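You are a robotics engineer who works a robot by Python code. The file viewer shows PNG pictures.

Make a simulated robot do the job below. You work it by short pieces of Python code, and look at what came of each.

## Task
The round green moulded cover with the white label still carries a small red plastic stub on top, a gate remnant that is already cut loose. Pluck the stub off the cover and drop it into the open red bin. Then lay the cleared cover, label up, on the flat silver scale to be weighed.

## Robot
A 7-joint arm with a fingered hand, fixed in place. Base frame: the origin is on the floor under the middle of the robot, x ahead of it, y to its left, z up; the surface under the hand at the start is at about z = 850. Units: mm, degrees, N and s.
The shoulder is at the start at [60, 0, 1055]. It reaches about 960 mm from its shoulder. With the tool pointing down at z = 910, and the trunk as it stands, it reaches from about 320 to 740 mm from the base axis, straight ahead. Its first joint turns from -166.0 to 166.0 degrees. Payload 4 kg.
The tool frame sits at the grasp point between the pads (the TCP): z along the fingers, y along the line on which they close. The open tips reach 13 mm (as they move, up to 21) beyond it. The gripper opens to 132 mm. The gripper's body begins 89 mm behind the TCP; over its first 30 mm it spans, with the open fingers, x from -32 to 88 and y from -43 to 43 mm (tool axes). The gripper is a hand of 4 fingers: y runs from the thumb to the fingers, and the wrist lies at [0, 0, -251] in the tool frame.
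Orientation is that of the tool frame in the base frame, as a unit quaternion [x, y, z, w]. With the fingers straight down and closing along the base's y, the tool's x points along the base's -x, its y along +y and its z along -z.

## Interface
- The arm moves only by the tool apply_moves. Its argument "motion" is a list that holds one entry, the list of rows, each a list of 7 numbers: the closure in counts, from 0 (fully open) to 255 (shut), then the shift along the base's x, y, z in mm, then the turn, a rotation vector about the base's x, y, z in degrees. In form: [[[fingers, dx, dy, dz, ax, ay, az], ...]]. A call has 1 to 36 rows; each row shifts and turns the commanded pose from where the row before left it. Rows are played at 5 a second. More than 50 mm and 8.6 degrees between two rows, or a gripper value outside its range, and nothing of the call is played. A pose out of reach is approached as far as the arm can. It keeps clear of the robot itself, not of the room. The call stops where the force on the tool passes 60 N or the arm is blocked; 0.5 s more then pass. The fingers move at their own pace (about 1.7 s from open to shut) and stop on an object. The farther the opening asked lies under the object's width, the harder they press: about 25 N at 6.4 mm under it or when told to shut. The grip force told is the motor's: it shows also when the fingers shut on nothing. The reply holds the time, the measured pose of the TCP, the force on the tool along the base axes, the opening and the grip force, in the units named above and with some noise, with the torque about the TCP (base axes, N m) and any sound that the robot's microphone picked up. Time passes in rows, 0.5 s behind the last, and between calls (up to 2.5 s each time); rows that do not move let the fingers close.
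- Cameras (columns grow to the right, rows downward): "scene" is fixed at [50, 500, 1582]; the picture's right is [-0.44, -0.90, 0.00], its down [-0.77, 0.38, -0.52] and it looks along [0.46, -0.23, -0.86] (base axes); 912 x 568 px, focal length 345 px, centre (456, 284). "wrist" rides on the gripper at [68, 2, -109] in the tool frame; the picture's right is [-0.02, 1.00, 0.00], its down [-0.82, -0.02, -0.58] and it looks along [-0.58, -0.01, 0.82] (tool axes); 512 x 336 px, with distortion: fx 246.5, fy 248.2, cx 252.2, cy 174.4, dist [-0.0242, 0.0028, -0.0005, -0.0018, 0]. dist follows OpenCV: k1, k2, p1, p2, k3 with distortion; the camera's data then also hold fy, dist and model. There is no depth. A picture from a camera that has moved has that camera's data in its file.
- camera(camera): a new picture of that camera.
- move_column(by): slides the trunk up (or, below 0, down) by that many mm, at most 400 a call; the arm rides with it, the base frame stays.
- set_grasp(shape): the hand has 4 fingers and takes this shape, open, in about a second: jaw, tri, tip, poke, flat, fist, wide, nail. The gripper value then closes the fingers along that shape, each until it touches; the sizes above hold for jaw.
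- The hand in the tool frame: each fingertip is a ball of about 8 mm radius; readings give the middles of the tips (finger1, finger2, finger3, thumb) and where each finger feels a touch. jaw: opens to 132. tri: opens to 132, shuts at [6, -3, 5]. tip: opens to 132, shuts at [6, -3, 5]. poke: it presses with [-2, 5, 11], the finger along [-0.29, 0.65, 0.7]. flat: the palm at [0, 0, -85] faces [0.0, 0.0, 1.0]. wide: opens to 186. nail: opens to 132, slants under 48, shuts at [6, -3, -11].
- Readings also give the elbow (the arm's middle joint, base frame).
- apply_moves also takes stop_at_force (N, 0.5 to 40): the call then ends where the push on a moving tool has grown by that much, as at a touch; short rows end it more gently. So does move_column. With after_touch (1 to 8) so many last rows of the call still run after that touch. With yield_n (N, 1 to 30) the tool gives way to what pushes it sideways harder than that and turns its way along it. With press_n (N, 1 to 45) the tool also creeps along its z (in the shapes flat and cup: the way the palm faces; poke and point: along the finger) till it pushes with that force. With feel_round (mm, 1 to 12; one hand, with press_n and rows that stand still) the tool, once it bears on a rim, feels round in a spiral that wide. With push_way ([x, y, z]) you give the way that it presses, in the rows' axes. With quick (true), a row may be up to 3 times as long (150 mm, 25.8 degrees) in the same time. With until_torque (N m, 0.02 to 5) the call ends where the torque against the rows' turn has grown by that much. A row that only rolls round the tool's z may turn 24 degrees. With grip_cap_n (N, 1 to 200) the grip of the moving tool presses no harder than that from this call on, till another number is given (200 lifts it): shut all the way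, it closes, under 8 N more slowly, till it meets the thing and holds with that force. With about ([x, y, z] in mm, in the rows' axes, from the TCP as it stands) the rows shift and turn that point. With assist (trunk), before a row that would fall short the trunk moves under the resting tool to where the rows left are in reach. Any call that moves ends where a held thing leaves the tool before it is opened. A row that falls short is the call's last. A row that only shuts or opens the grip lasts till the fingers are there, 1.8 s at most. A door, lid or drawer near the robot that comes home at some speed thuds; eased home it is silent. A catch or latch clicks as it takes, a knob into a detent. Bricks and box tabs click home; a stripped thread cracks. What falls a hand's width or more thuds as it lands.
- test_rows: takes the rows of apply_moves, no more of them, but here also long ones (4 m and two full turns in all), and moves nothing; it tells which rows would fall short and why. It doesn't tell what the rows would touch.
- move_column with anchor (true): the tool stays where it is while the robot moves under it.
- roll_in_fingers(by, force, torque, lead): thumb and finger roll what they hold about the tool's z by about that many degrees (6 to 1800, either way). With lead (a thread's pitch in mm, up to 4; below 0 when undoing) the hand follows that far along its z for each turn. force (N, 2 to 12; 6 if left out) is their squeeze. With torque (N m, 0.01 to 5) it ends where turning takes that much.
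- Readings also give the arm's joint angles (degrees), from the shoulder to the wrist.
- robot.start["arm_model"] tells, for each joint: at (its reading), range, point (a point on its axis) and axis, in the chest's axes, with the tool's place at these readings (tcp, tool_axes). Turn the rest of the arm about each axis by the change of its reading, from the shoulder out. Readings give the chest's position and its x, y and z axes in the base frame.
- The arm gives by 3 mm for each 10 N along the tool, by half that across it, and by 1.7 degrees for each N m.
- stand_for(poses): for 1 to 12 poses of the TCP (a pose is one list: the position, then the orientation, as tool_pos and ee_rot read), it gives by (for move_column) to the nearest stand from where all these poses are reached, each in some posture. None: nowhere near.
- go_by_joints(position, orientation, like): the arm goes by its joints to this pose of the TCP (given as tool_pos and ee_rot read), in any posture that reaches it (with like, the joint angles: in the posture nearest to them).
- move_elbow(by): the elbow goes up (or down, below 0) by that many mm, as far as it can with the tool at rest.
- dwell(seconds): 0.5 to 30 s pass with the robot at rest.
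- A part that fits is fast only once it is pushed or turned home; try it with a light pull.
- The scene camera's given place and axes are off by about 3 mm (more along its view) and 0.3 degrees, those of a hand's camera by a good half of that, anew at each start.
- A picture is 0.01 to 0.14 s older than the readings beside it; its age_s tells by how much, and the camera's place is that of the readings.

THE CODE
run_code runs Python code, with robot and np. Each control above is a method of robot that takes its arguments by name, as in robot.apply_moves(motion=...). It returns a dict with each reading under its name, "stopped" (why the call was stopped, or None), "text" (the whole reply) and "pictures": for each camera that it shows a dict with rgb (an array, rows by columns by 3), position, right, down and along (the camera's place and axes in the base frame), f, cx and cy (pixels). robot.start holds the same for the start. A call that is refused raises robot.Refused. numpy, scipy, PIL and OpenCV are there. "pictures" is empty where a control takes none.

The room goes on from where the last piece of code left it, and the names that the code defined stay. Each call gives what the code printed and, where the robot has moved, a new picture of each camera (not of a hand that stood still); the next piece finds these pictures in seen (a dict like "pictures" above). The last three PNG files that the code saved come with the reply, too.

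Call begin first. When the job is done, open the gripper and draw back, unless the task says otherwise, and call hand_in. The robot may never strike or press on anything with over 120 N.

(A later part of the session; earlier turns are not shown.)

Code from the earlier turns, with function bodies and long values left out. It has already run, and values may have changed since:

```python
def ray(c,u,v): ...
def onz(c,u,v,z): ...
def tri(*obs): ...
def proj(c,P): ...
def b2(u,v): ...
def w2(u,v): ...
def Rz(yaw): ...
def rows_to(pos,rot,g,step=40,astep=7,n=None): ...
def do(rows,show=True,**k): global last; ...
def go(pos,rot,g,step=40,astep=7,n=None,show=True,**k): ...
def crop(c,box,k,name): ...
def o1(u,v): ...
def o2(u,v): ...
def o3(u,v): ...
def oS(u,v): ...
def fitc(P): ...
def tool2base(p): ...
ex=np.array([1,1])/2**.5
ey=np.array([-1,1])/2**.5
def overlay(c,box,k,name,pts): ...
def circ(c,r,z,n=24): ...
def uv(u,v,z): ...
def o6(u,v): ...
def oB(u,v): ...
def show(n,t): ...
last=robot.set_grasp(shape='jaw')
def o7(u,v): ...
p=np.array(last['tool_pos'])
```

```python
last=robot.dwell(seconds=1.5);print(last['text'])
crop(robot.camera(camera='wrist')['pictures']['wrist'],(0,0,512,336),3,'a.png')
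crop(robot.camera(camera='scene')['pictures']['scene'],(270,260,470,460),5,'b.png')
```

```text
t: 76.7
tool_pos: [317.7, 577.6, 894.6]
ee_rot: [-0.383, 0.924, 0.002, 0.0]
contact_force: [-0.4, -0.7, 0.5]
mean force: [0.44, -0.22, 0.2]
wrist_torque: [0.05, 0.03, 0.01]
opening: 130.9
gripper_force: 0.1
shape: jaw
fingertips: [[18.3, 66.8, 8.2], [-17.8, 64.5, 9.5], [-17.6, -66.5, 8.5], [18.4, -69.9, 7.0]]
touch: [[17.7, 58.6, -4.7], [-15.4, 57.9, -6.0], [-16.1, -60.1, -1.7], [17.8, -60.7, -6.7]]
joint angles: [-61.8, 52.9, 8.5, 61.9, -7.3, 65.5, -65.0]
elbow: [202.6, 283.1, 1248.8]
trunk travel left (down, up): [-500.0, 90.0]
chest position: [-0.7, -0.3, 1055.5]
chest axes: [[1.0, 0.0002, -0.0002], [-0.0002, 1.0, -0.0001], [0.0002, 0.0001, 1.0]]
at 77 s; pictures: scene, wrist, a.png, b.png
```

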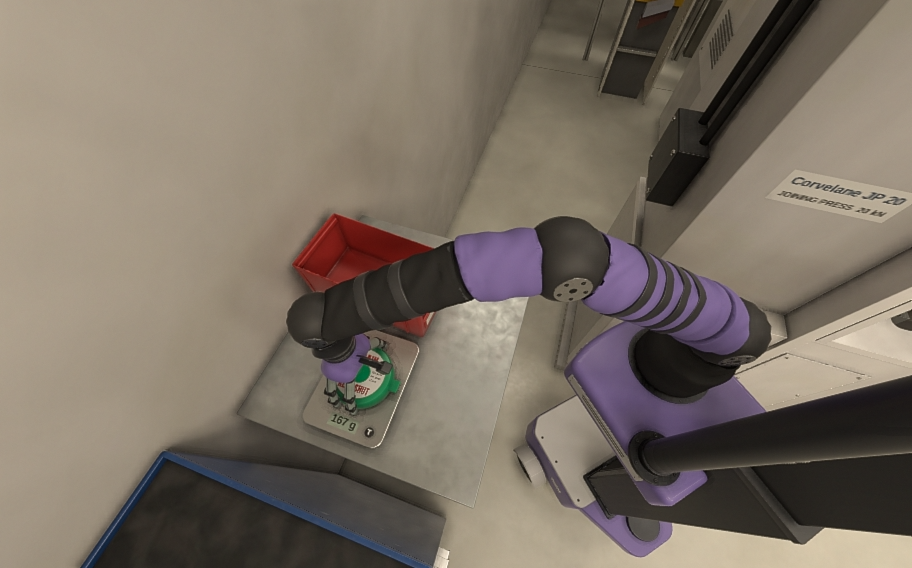

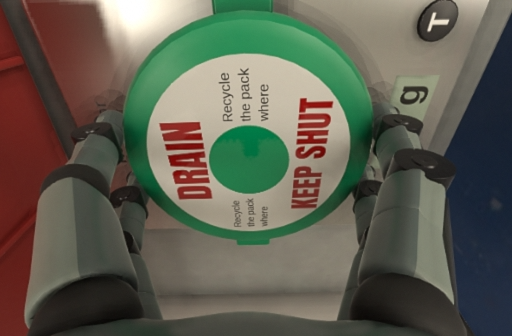

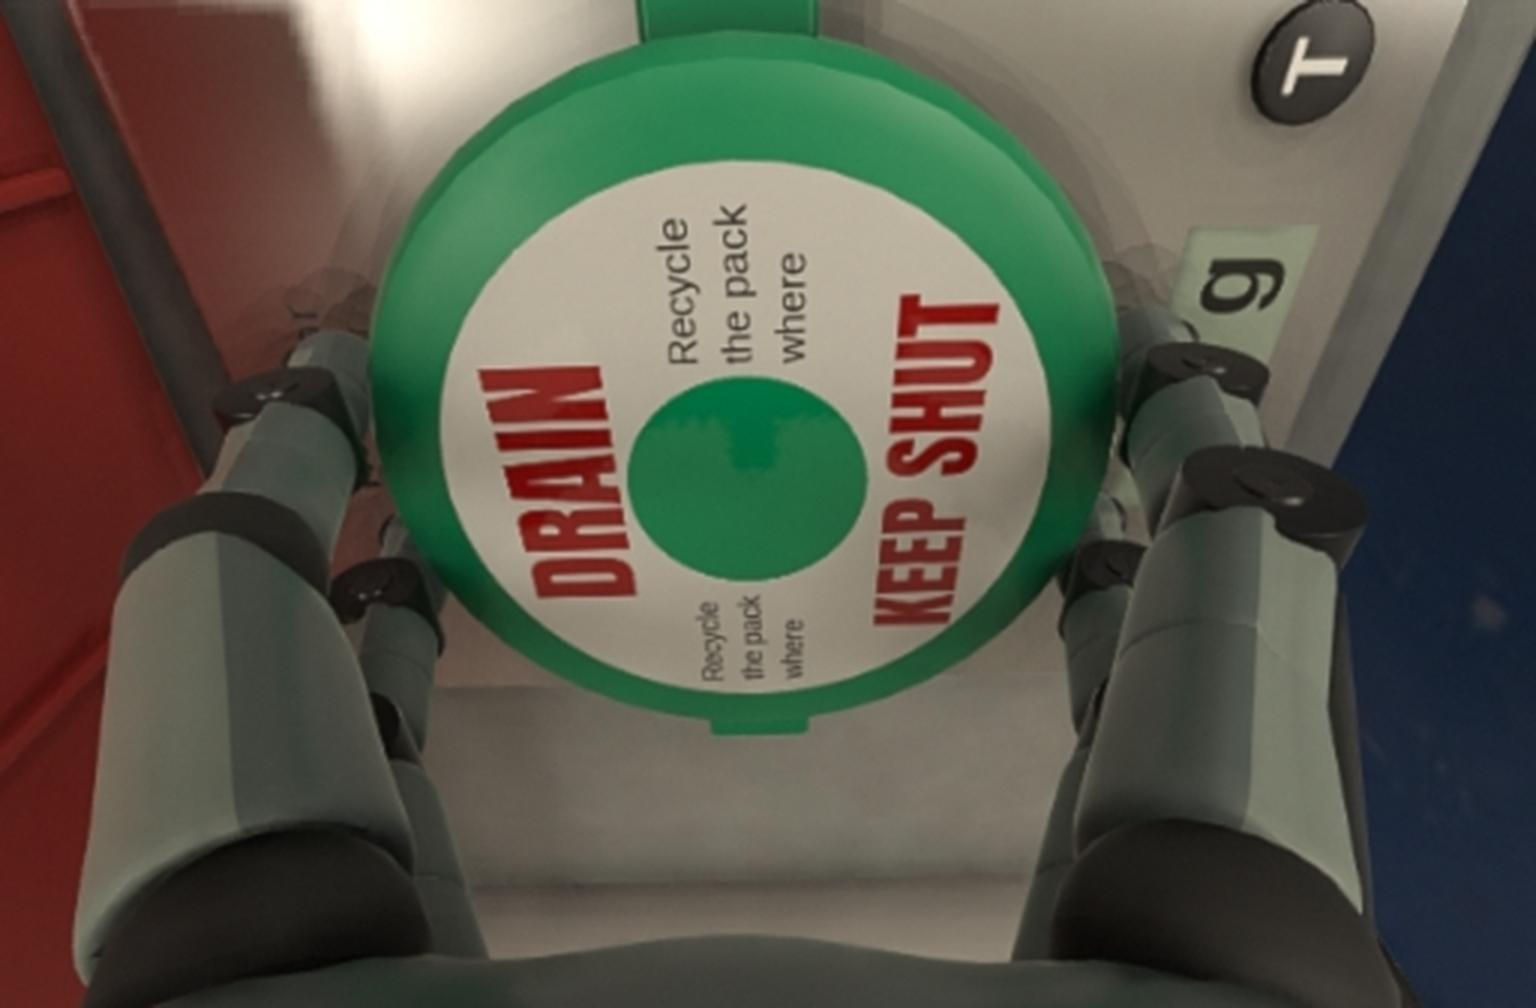

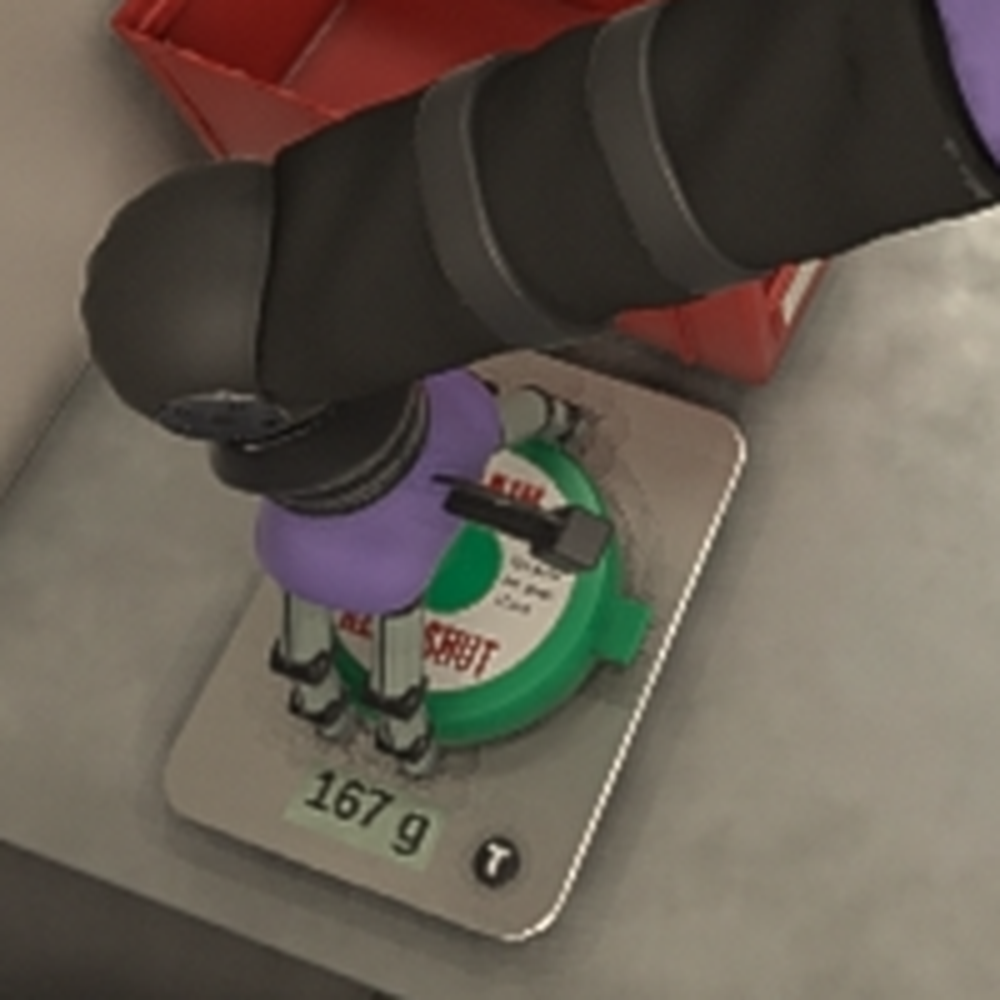

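```python
last=robot.set_grasp(shape='wide');print(last['text'])
last=robot.dwell(seconds=1);print(last['text'])
```

```text
t: 77.6
tool_pos: [317.6, 577.6, 894.3]
ee_rot: [-0.383, 0.924, 0.001, 0.0]
contact_force: [-0.4, 0.3, 0.2]
wrist_torque: [0.0, -0.03, -0.01]
opening: 185.8
gripper_force: 0.1
shape: wide
fingertips: [[19.0, 101.4, -12.2], [-18.1, 102.0, -12.3], [-18.2, -100.9, -11.9], [18.2, -100.9, -13.6]]
joint angles: [-61.8, 52.9, 8.5, 62.0, -7.4, 65.5, -64.9]
elbow: [202.6, 283.1, 1248.8]
trunk travel left (down, up): [-500.0, 90.0]
chest position: [-0.8, -0.2, 1055.5]
chest axes: [[1.0, 0.0002, -0.0001], [-0.0002, 1.0, -0.0002], [0.0001, 0.0002, 1.0]]
t: 78.6
tool_pos: [317.6, 577.6, 894.4]
ee_rot: [-0.383, 0.924, 0.001, 0.0]
contact_force: [0.3, -0.3, -0.3]
mean force: [0.01, -0.02, 0.03]
wrist_torque: [0.02, -0.01, -0.03]
opening: 185.8
gripper_force: 0.2
shape: wide
fingertips: [[18.0, 103.6, -13.3], [-18.1, 102.0, -12.3], [-17.2, -101.9, -12.0], [18.2, -100.9, -13.6]]
joint angles: [-61.8, 52.9, 8.5, 62.0, -7.4, 65.5, -64.9]
elbow: [202.6, 283.1, 1248.8]
trunk travel left (down, up): [-500.0, 90.0]
chest position: [-0.7, -0.2, 1055.5]
chest axes: [[1.0, 0.0002, -0.0001], [-0.0002, 1.0, -0.0002], [0.0001, 0.0002, 1.0]]
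at 79 s; pictures: scene, wrist
```

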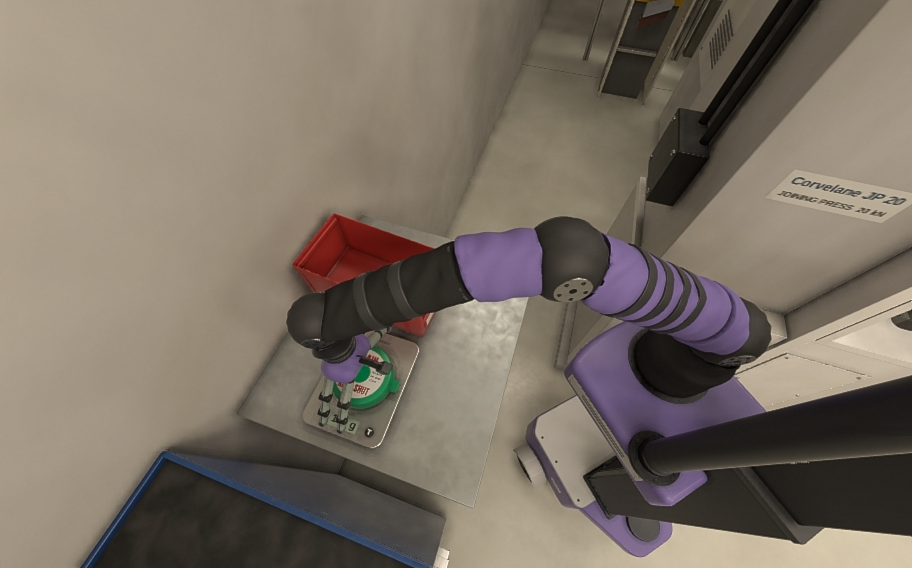

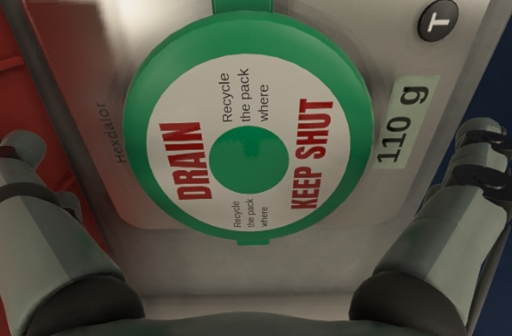

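```python
go(uv(632,196,925),None,0,step=8,stop_at_force=4,show=False);print(last['stopped'],last['tool_pos'])
go(uv(625,196,1060),None,0,step=25,show=False);print(last['stopped'],last['tool_pos'],last['contact_force'])
go(uv(470,90,1120),Rz(45),0,step=30,show=False)
Wf=robot.camera(camera='wrist')['pictures']['wrist'];crop(Wf,(0,0,512,336),3,'a.png')
go([296,235,1250],Rz(45),0,step=35,show=False)
last=robot.dwell(seconds=2);print(last['text'])
Sf=robot.camera(camera='scene')['pictures']['scene'];crop(Sf,(220,190,560,520),3,'b.png')
```

```text
None [307.2, 587.1, 924.8]
None [302.8, 579.3, 1062.0] [0.2, 0.3, 0.1]
t: 87.6
tool_pos: [293.8, 235.7, 1252.2]
ee_rot: [-0.383, 0.924, -0.001, -0.001]
contact_force: [-0.4, -0.3, 0.3]
mean force: [0.1, -0.13, 0.05]
wrist_torque: [0.0, 0.01, 0.03]
opening: 185.8
gripper_force: 0.0
shape: wide
fingertips: [[18.0, 103.6, -13.3], [-17.8, 102.8, -11.9], [-18.0, -102.0, -13.1], [18.2, -100.9, -13.6]]
joint angles: [-40.6, -4.5, 4.4, 87.5, 0.3, 97.1, -90.0]
elbow: [65.5, 8.4, 1425.8]
trunk travel left (down, up): [-500.0, 90.0]
chest position: [-0.7, -0.3, 1055.5]
chest axes: [[1.0, -0.0001, -0.0001], [0.0001, 1.0, -0.0001], [0.0001, 0.0001, 1.0]]
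at 88 s; pictures: scene, wrist, a.png, b.png
```

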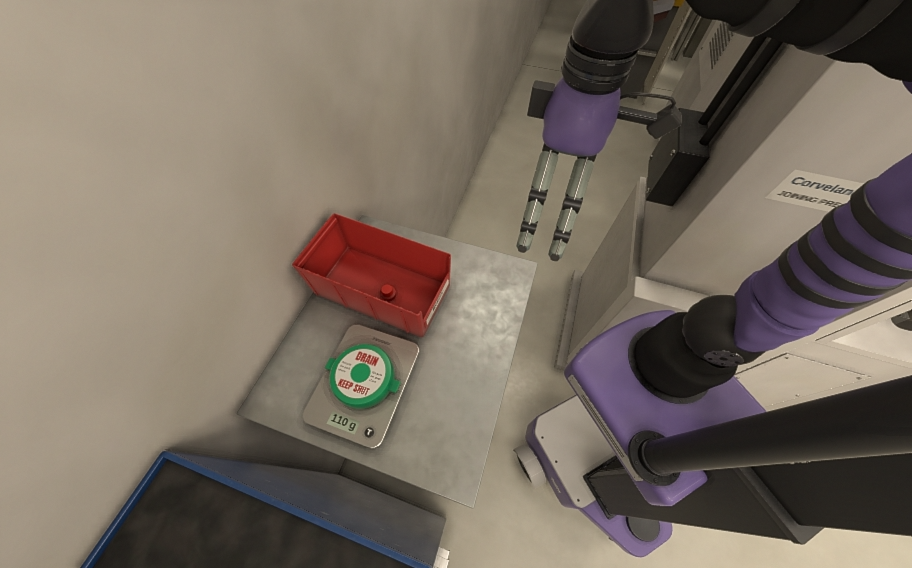

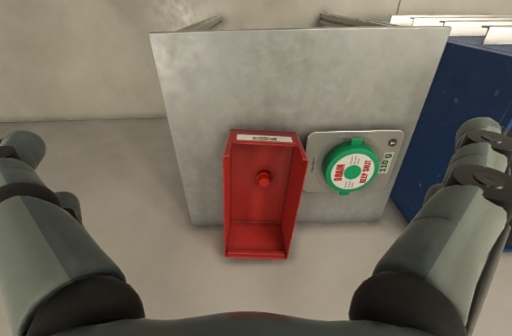

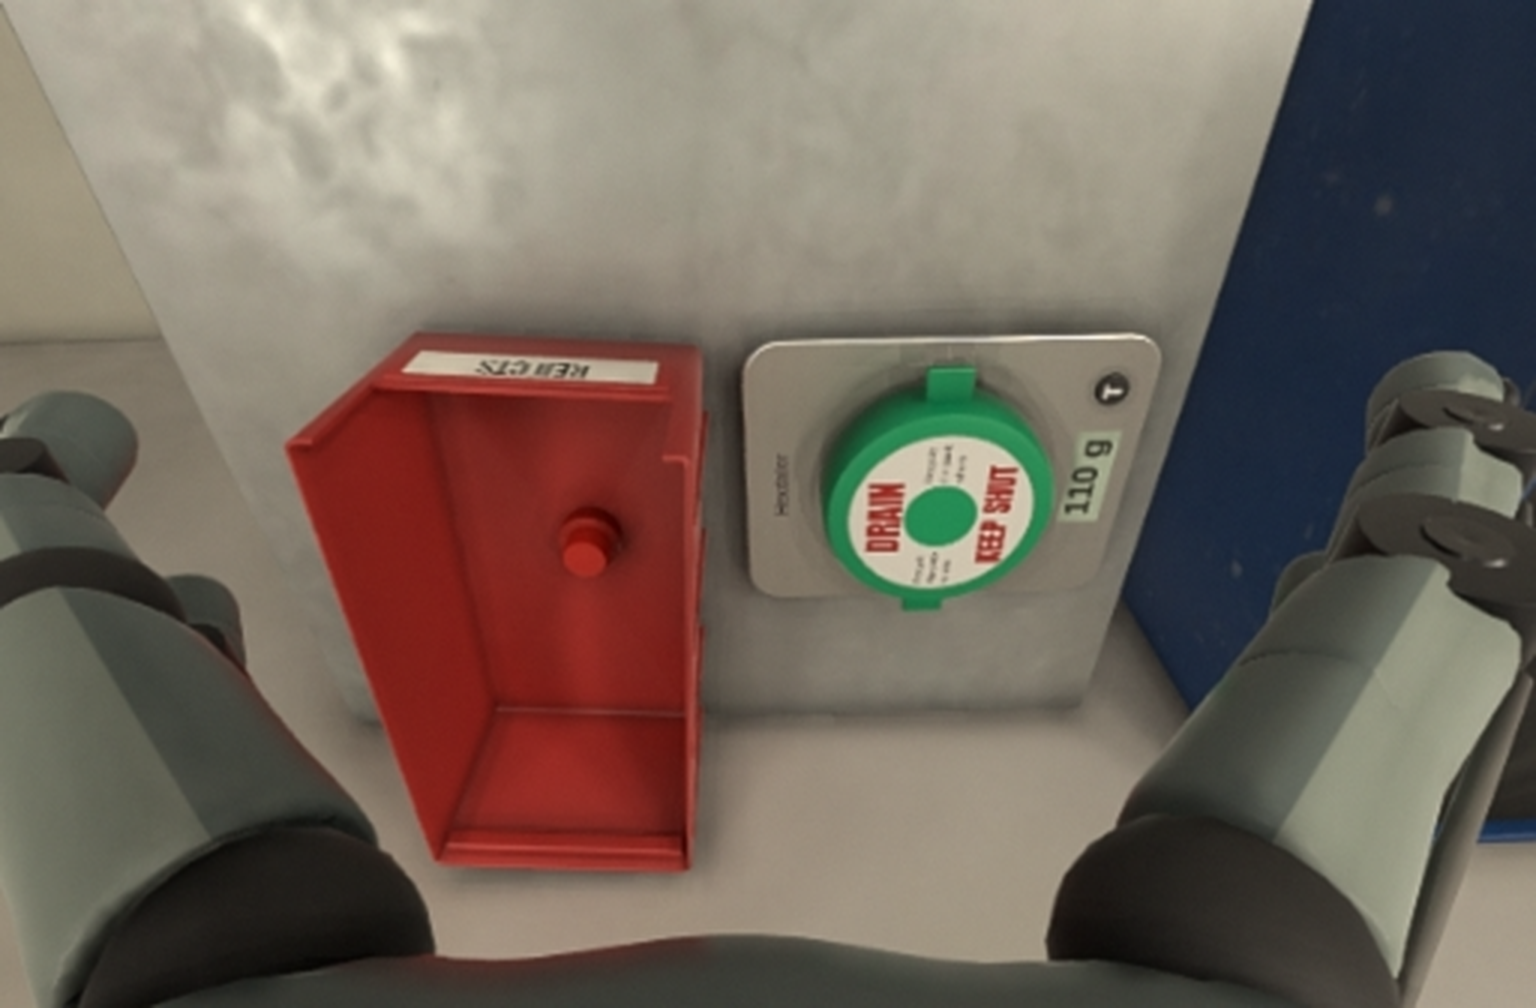

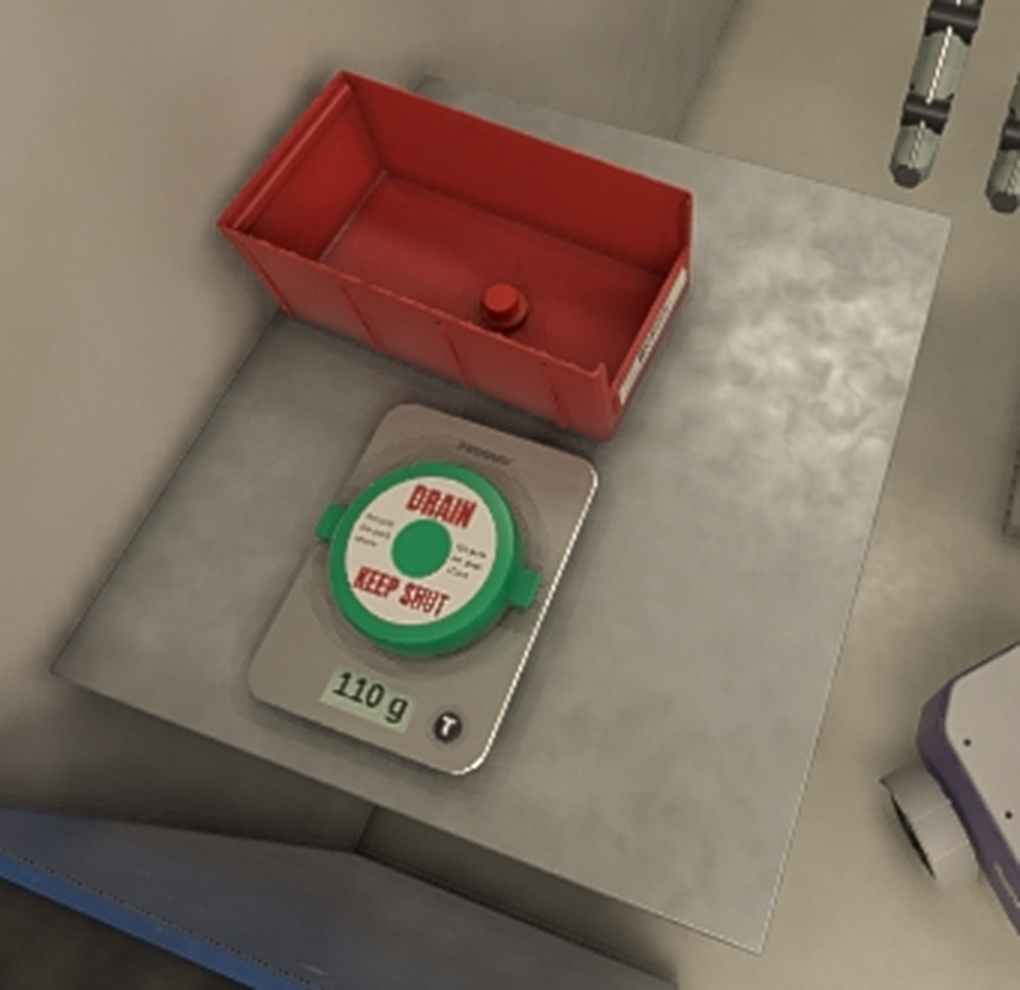

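Request:
hand_in()

```text
Handed in.
```

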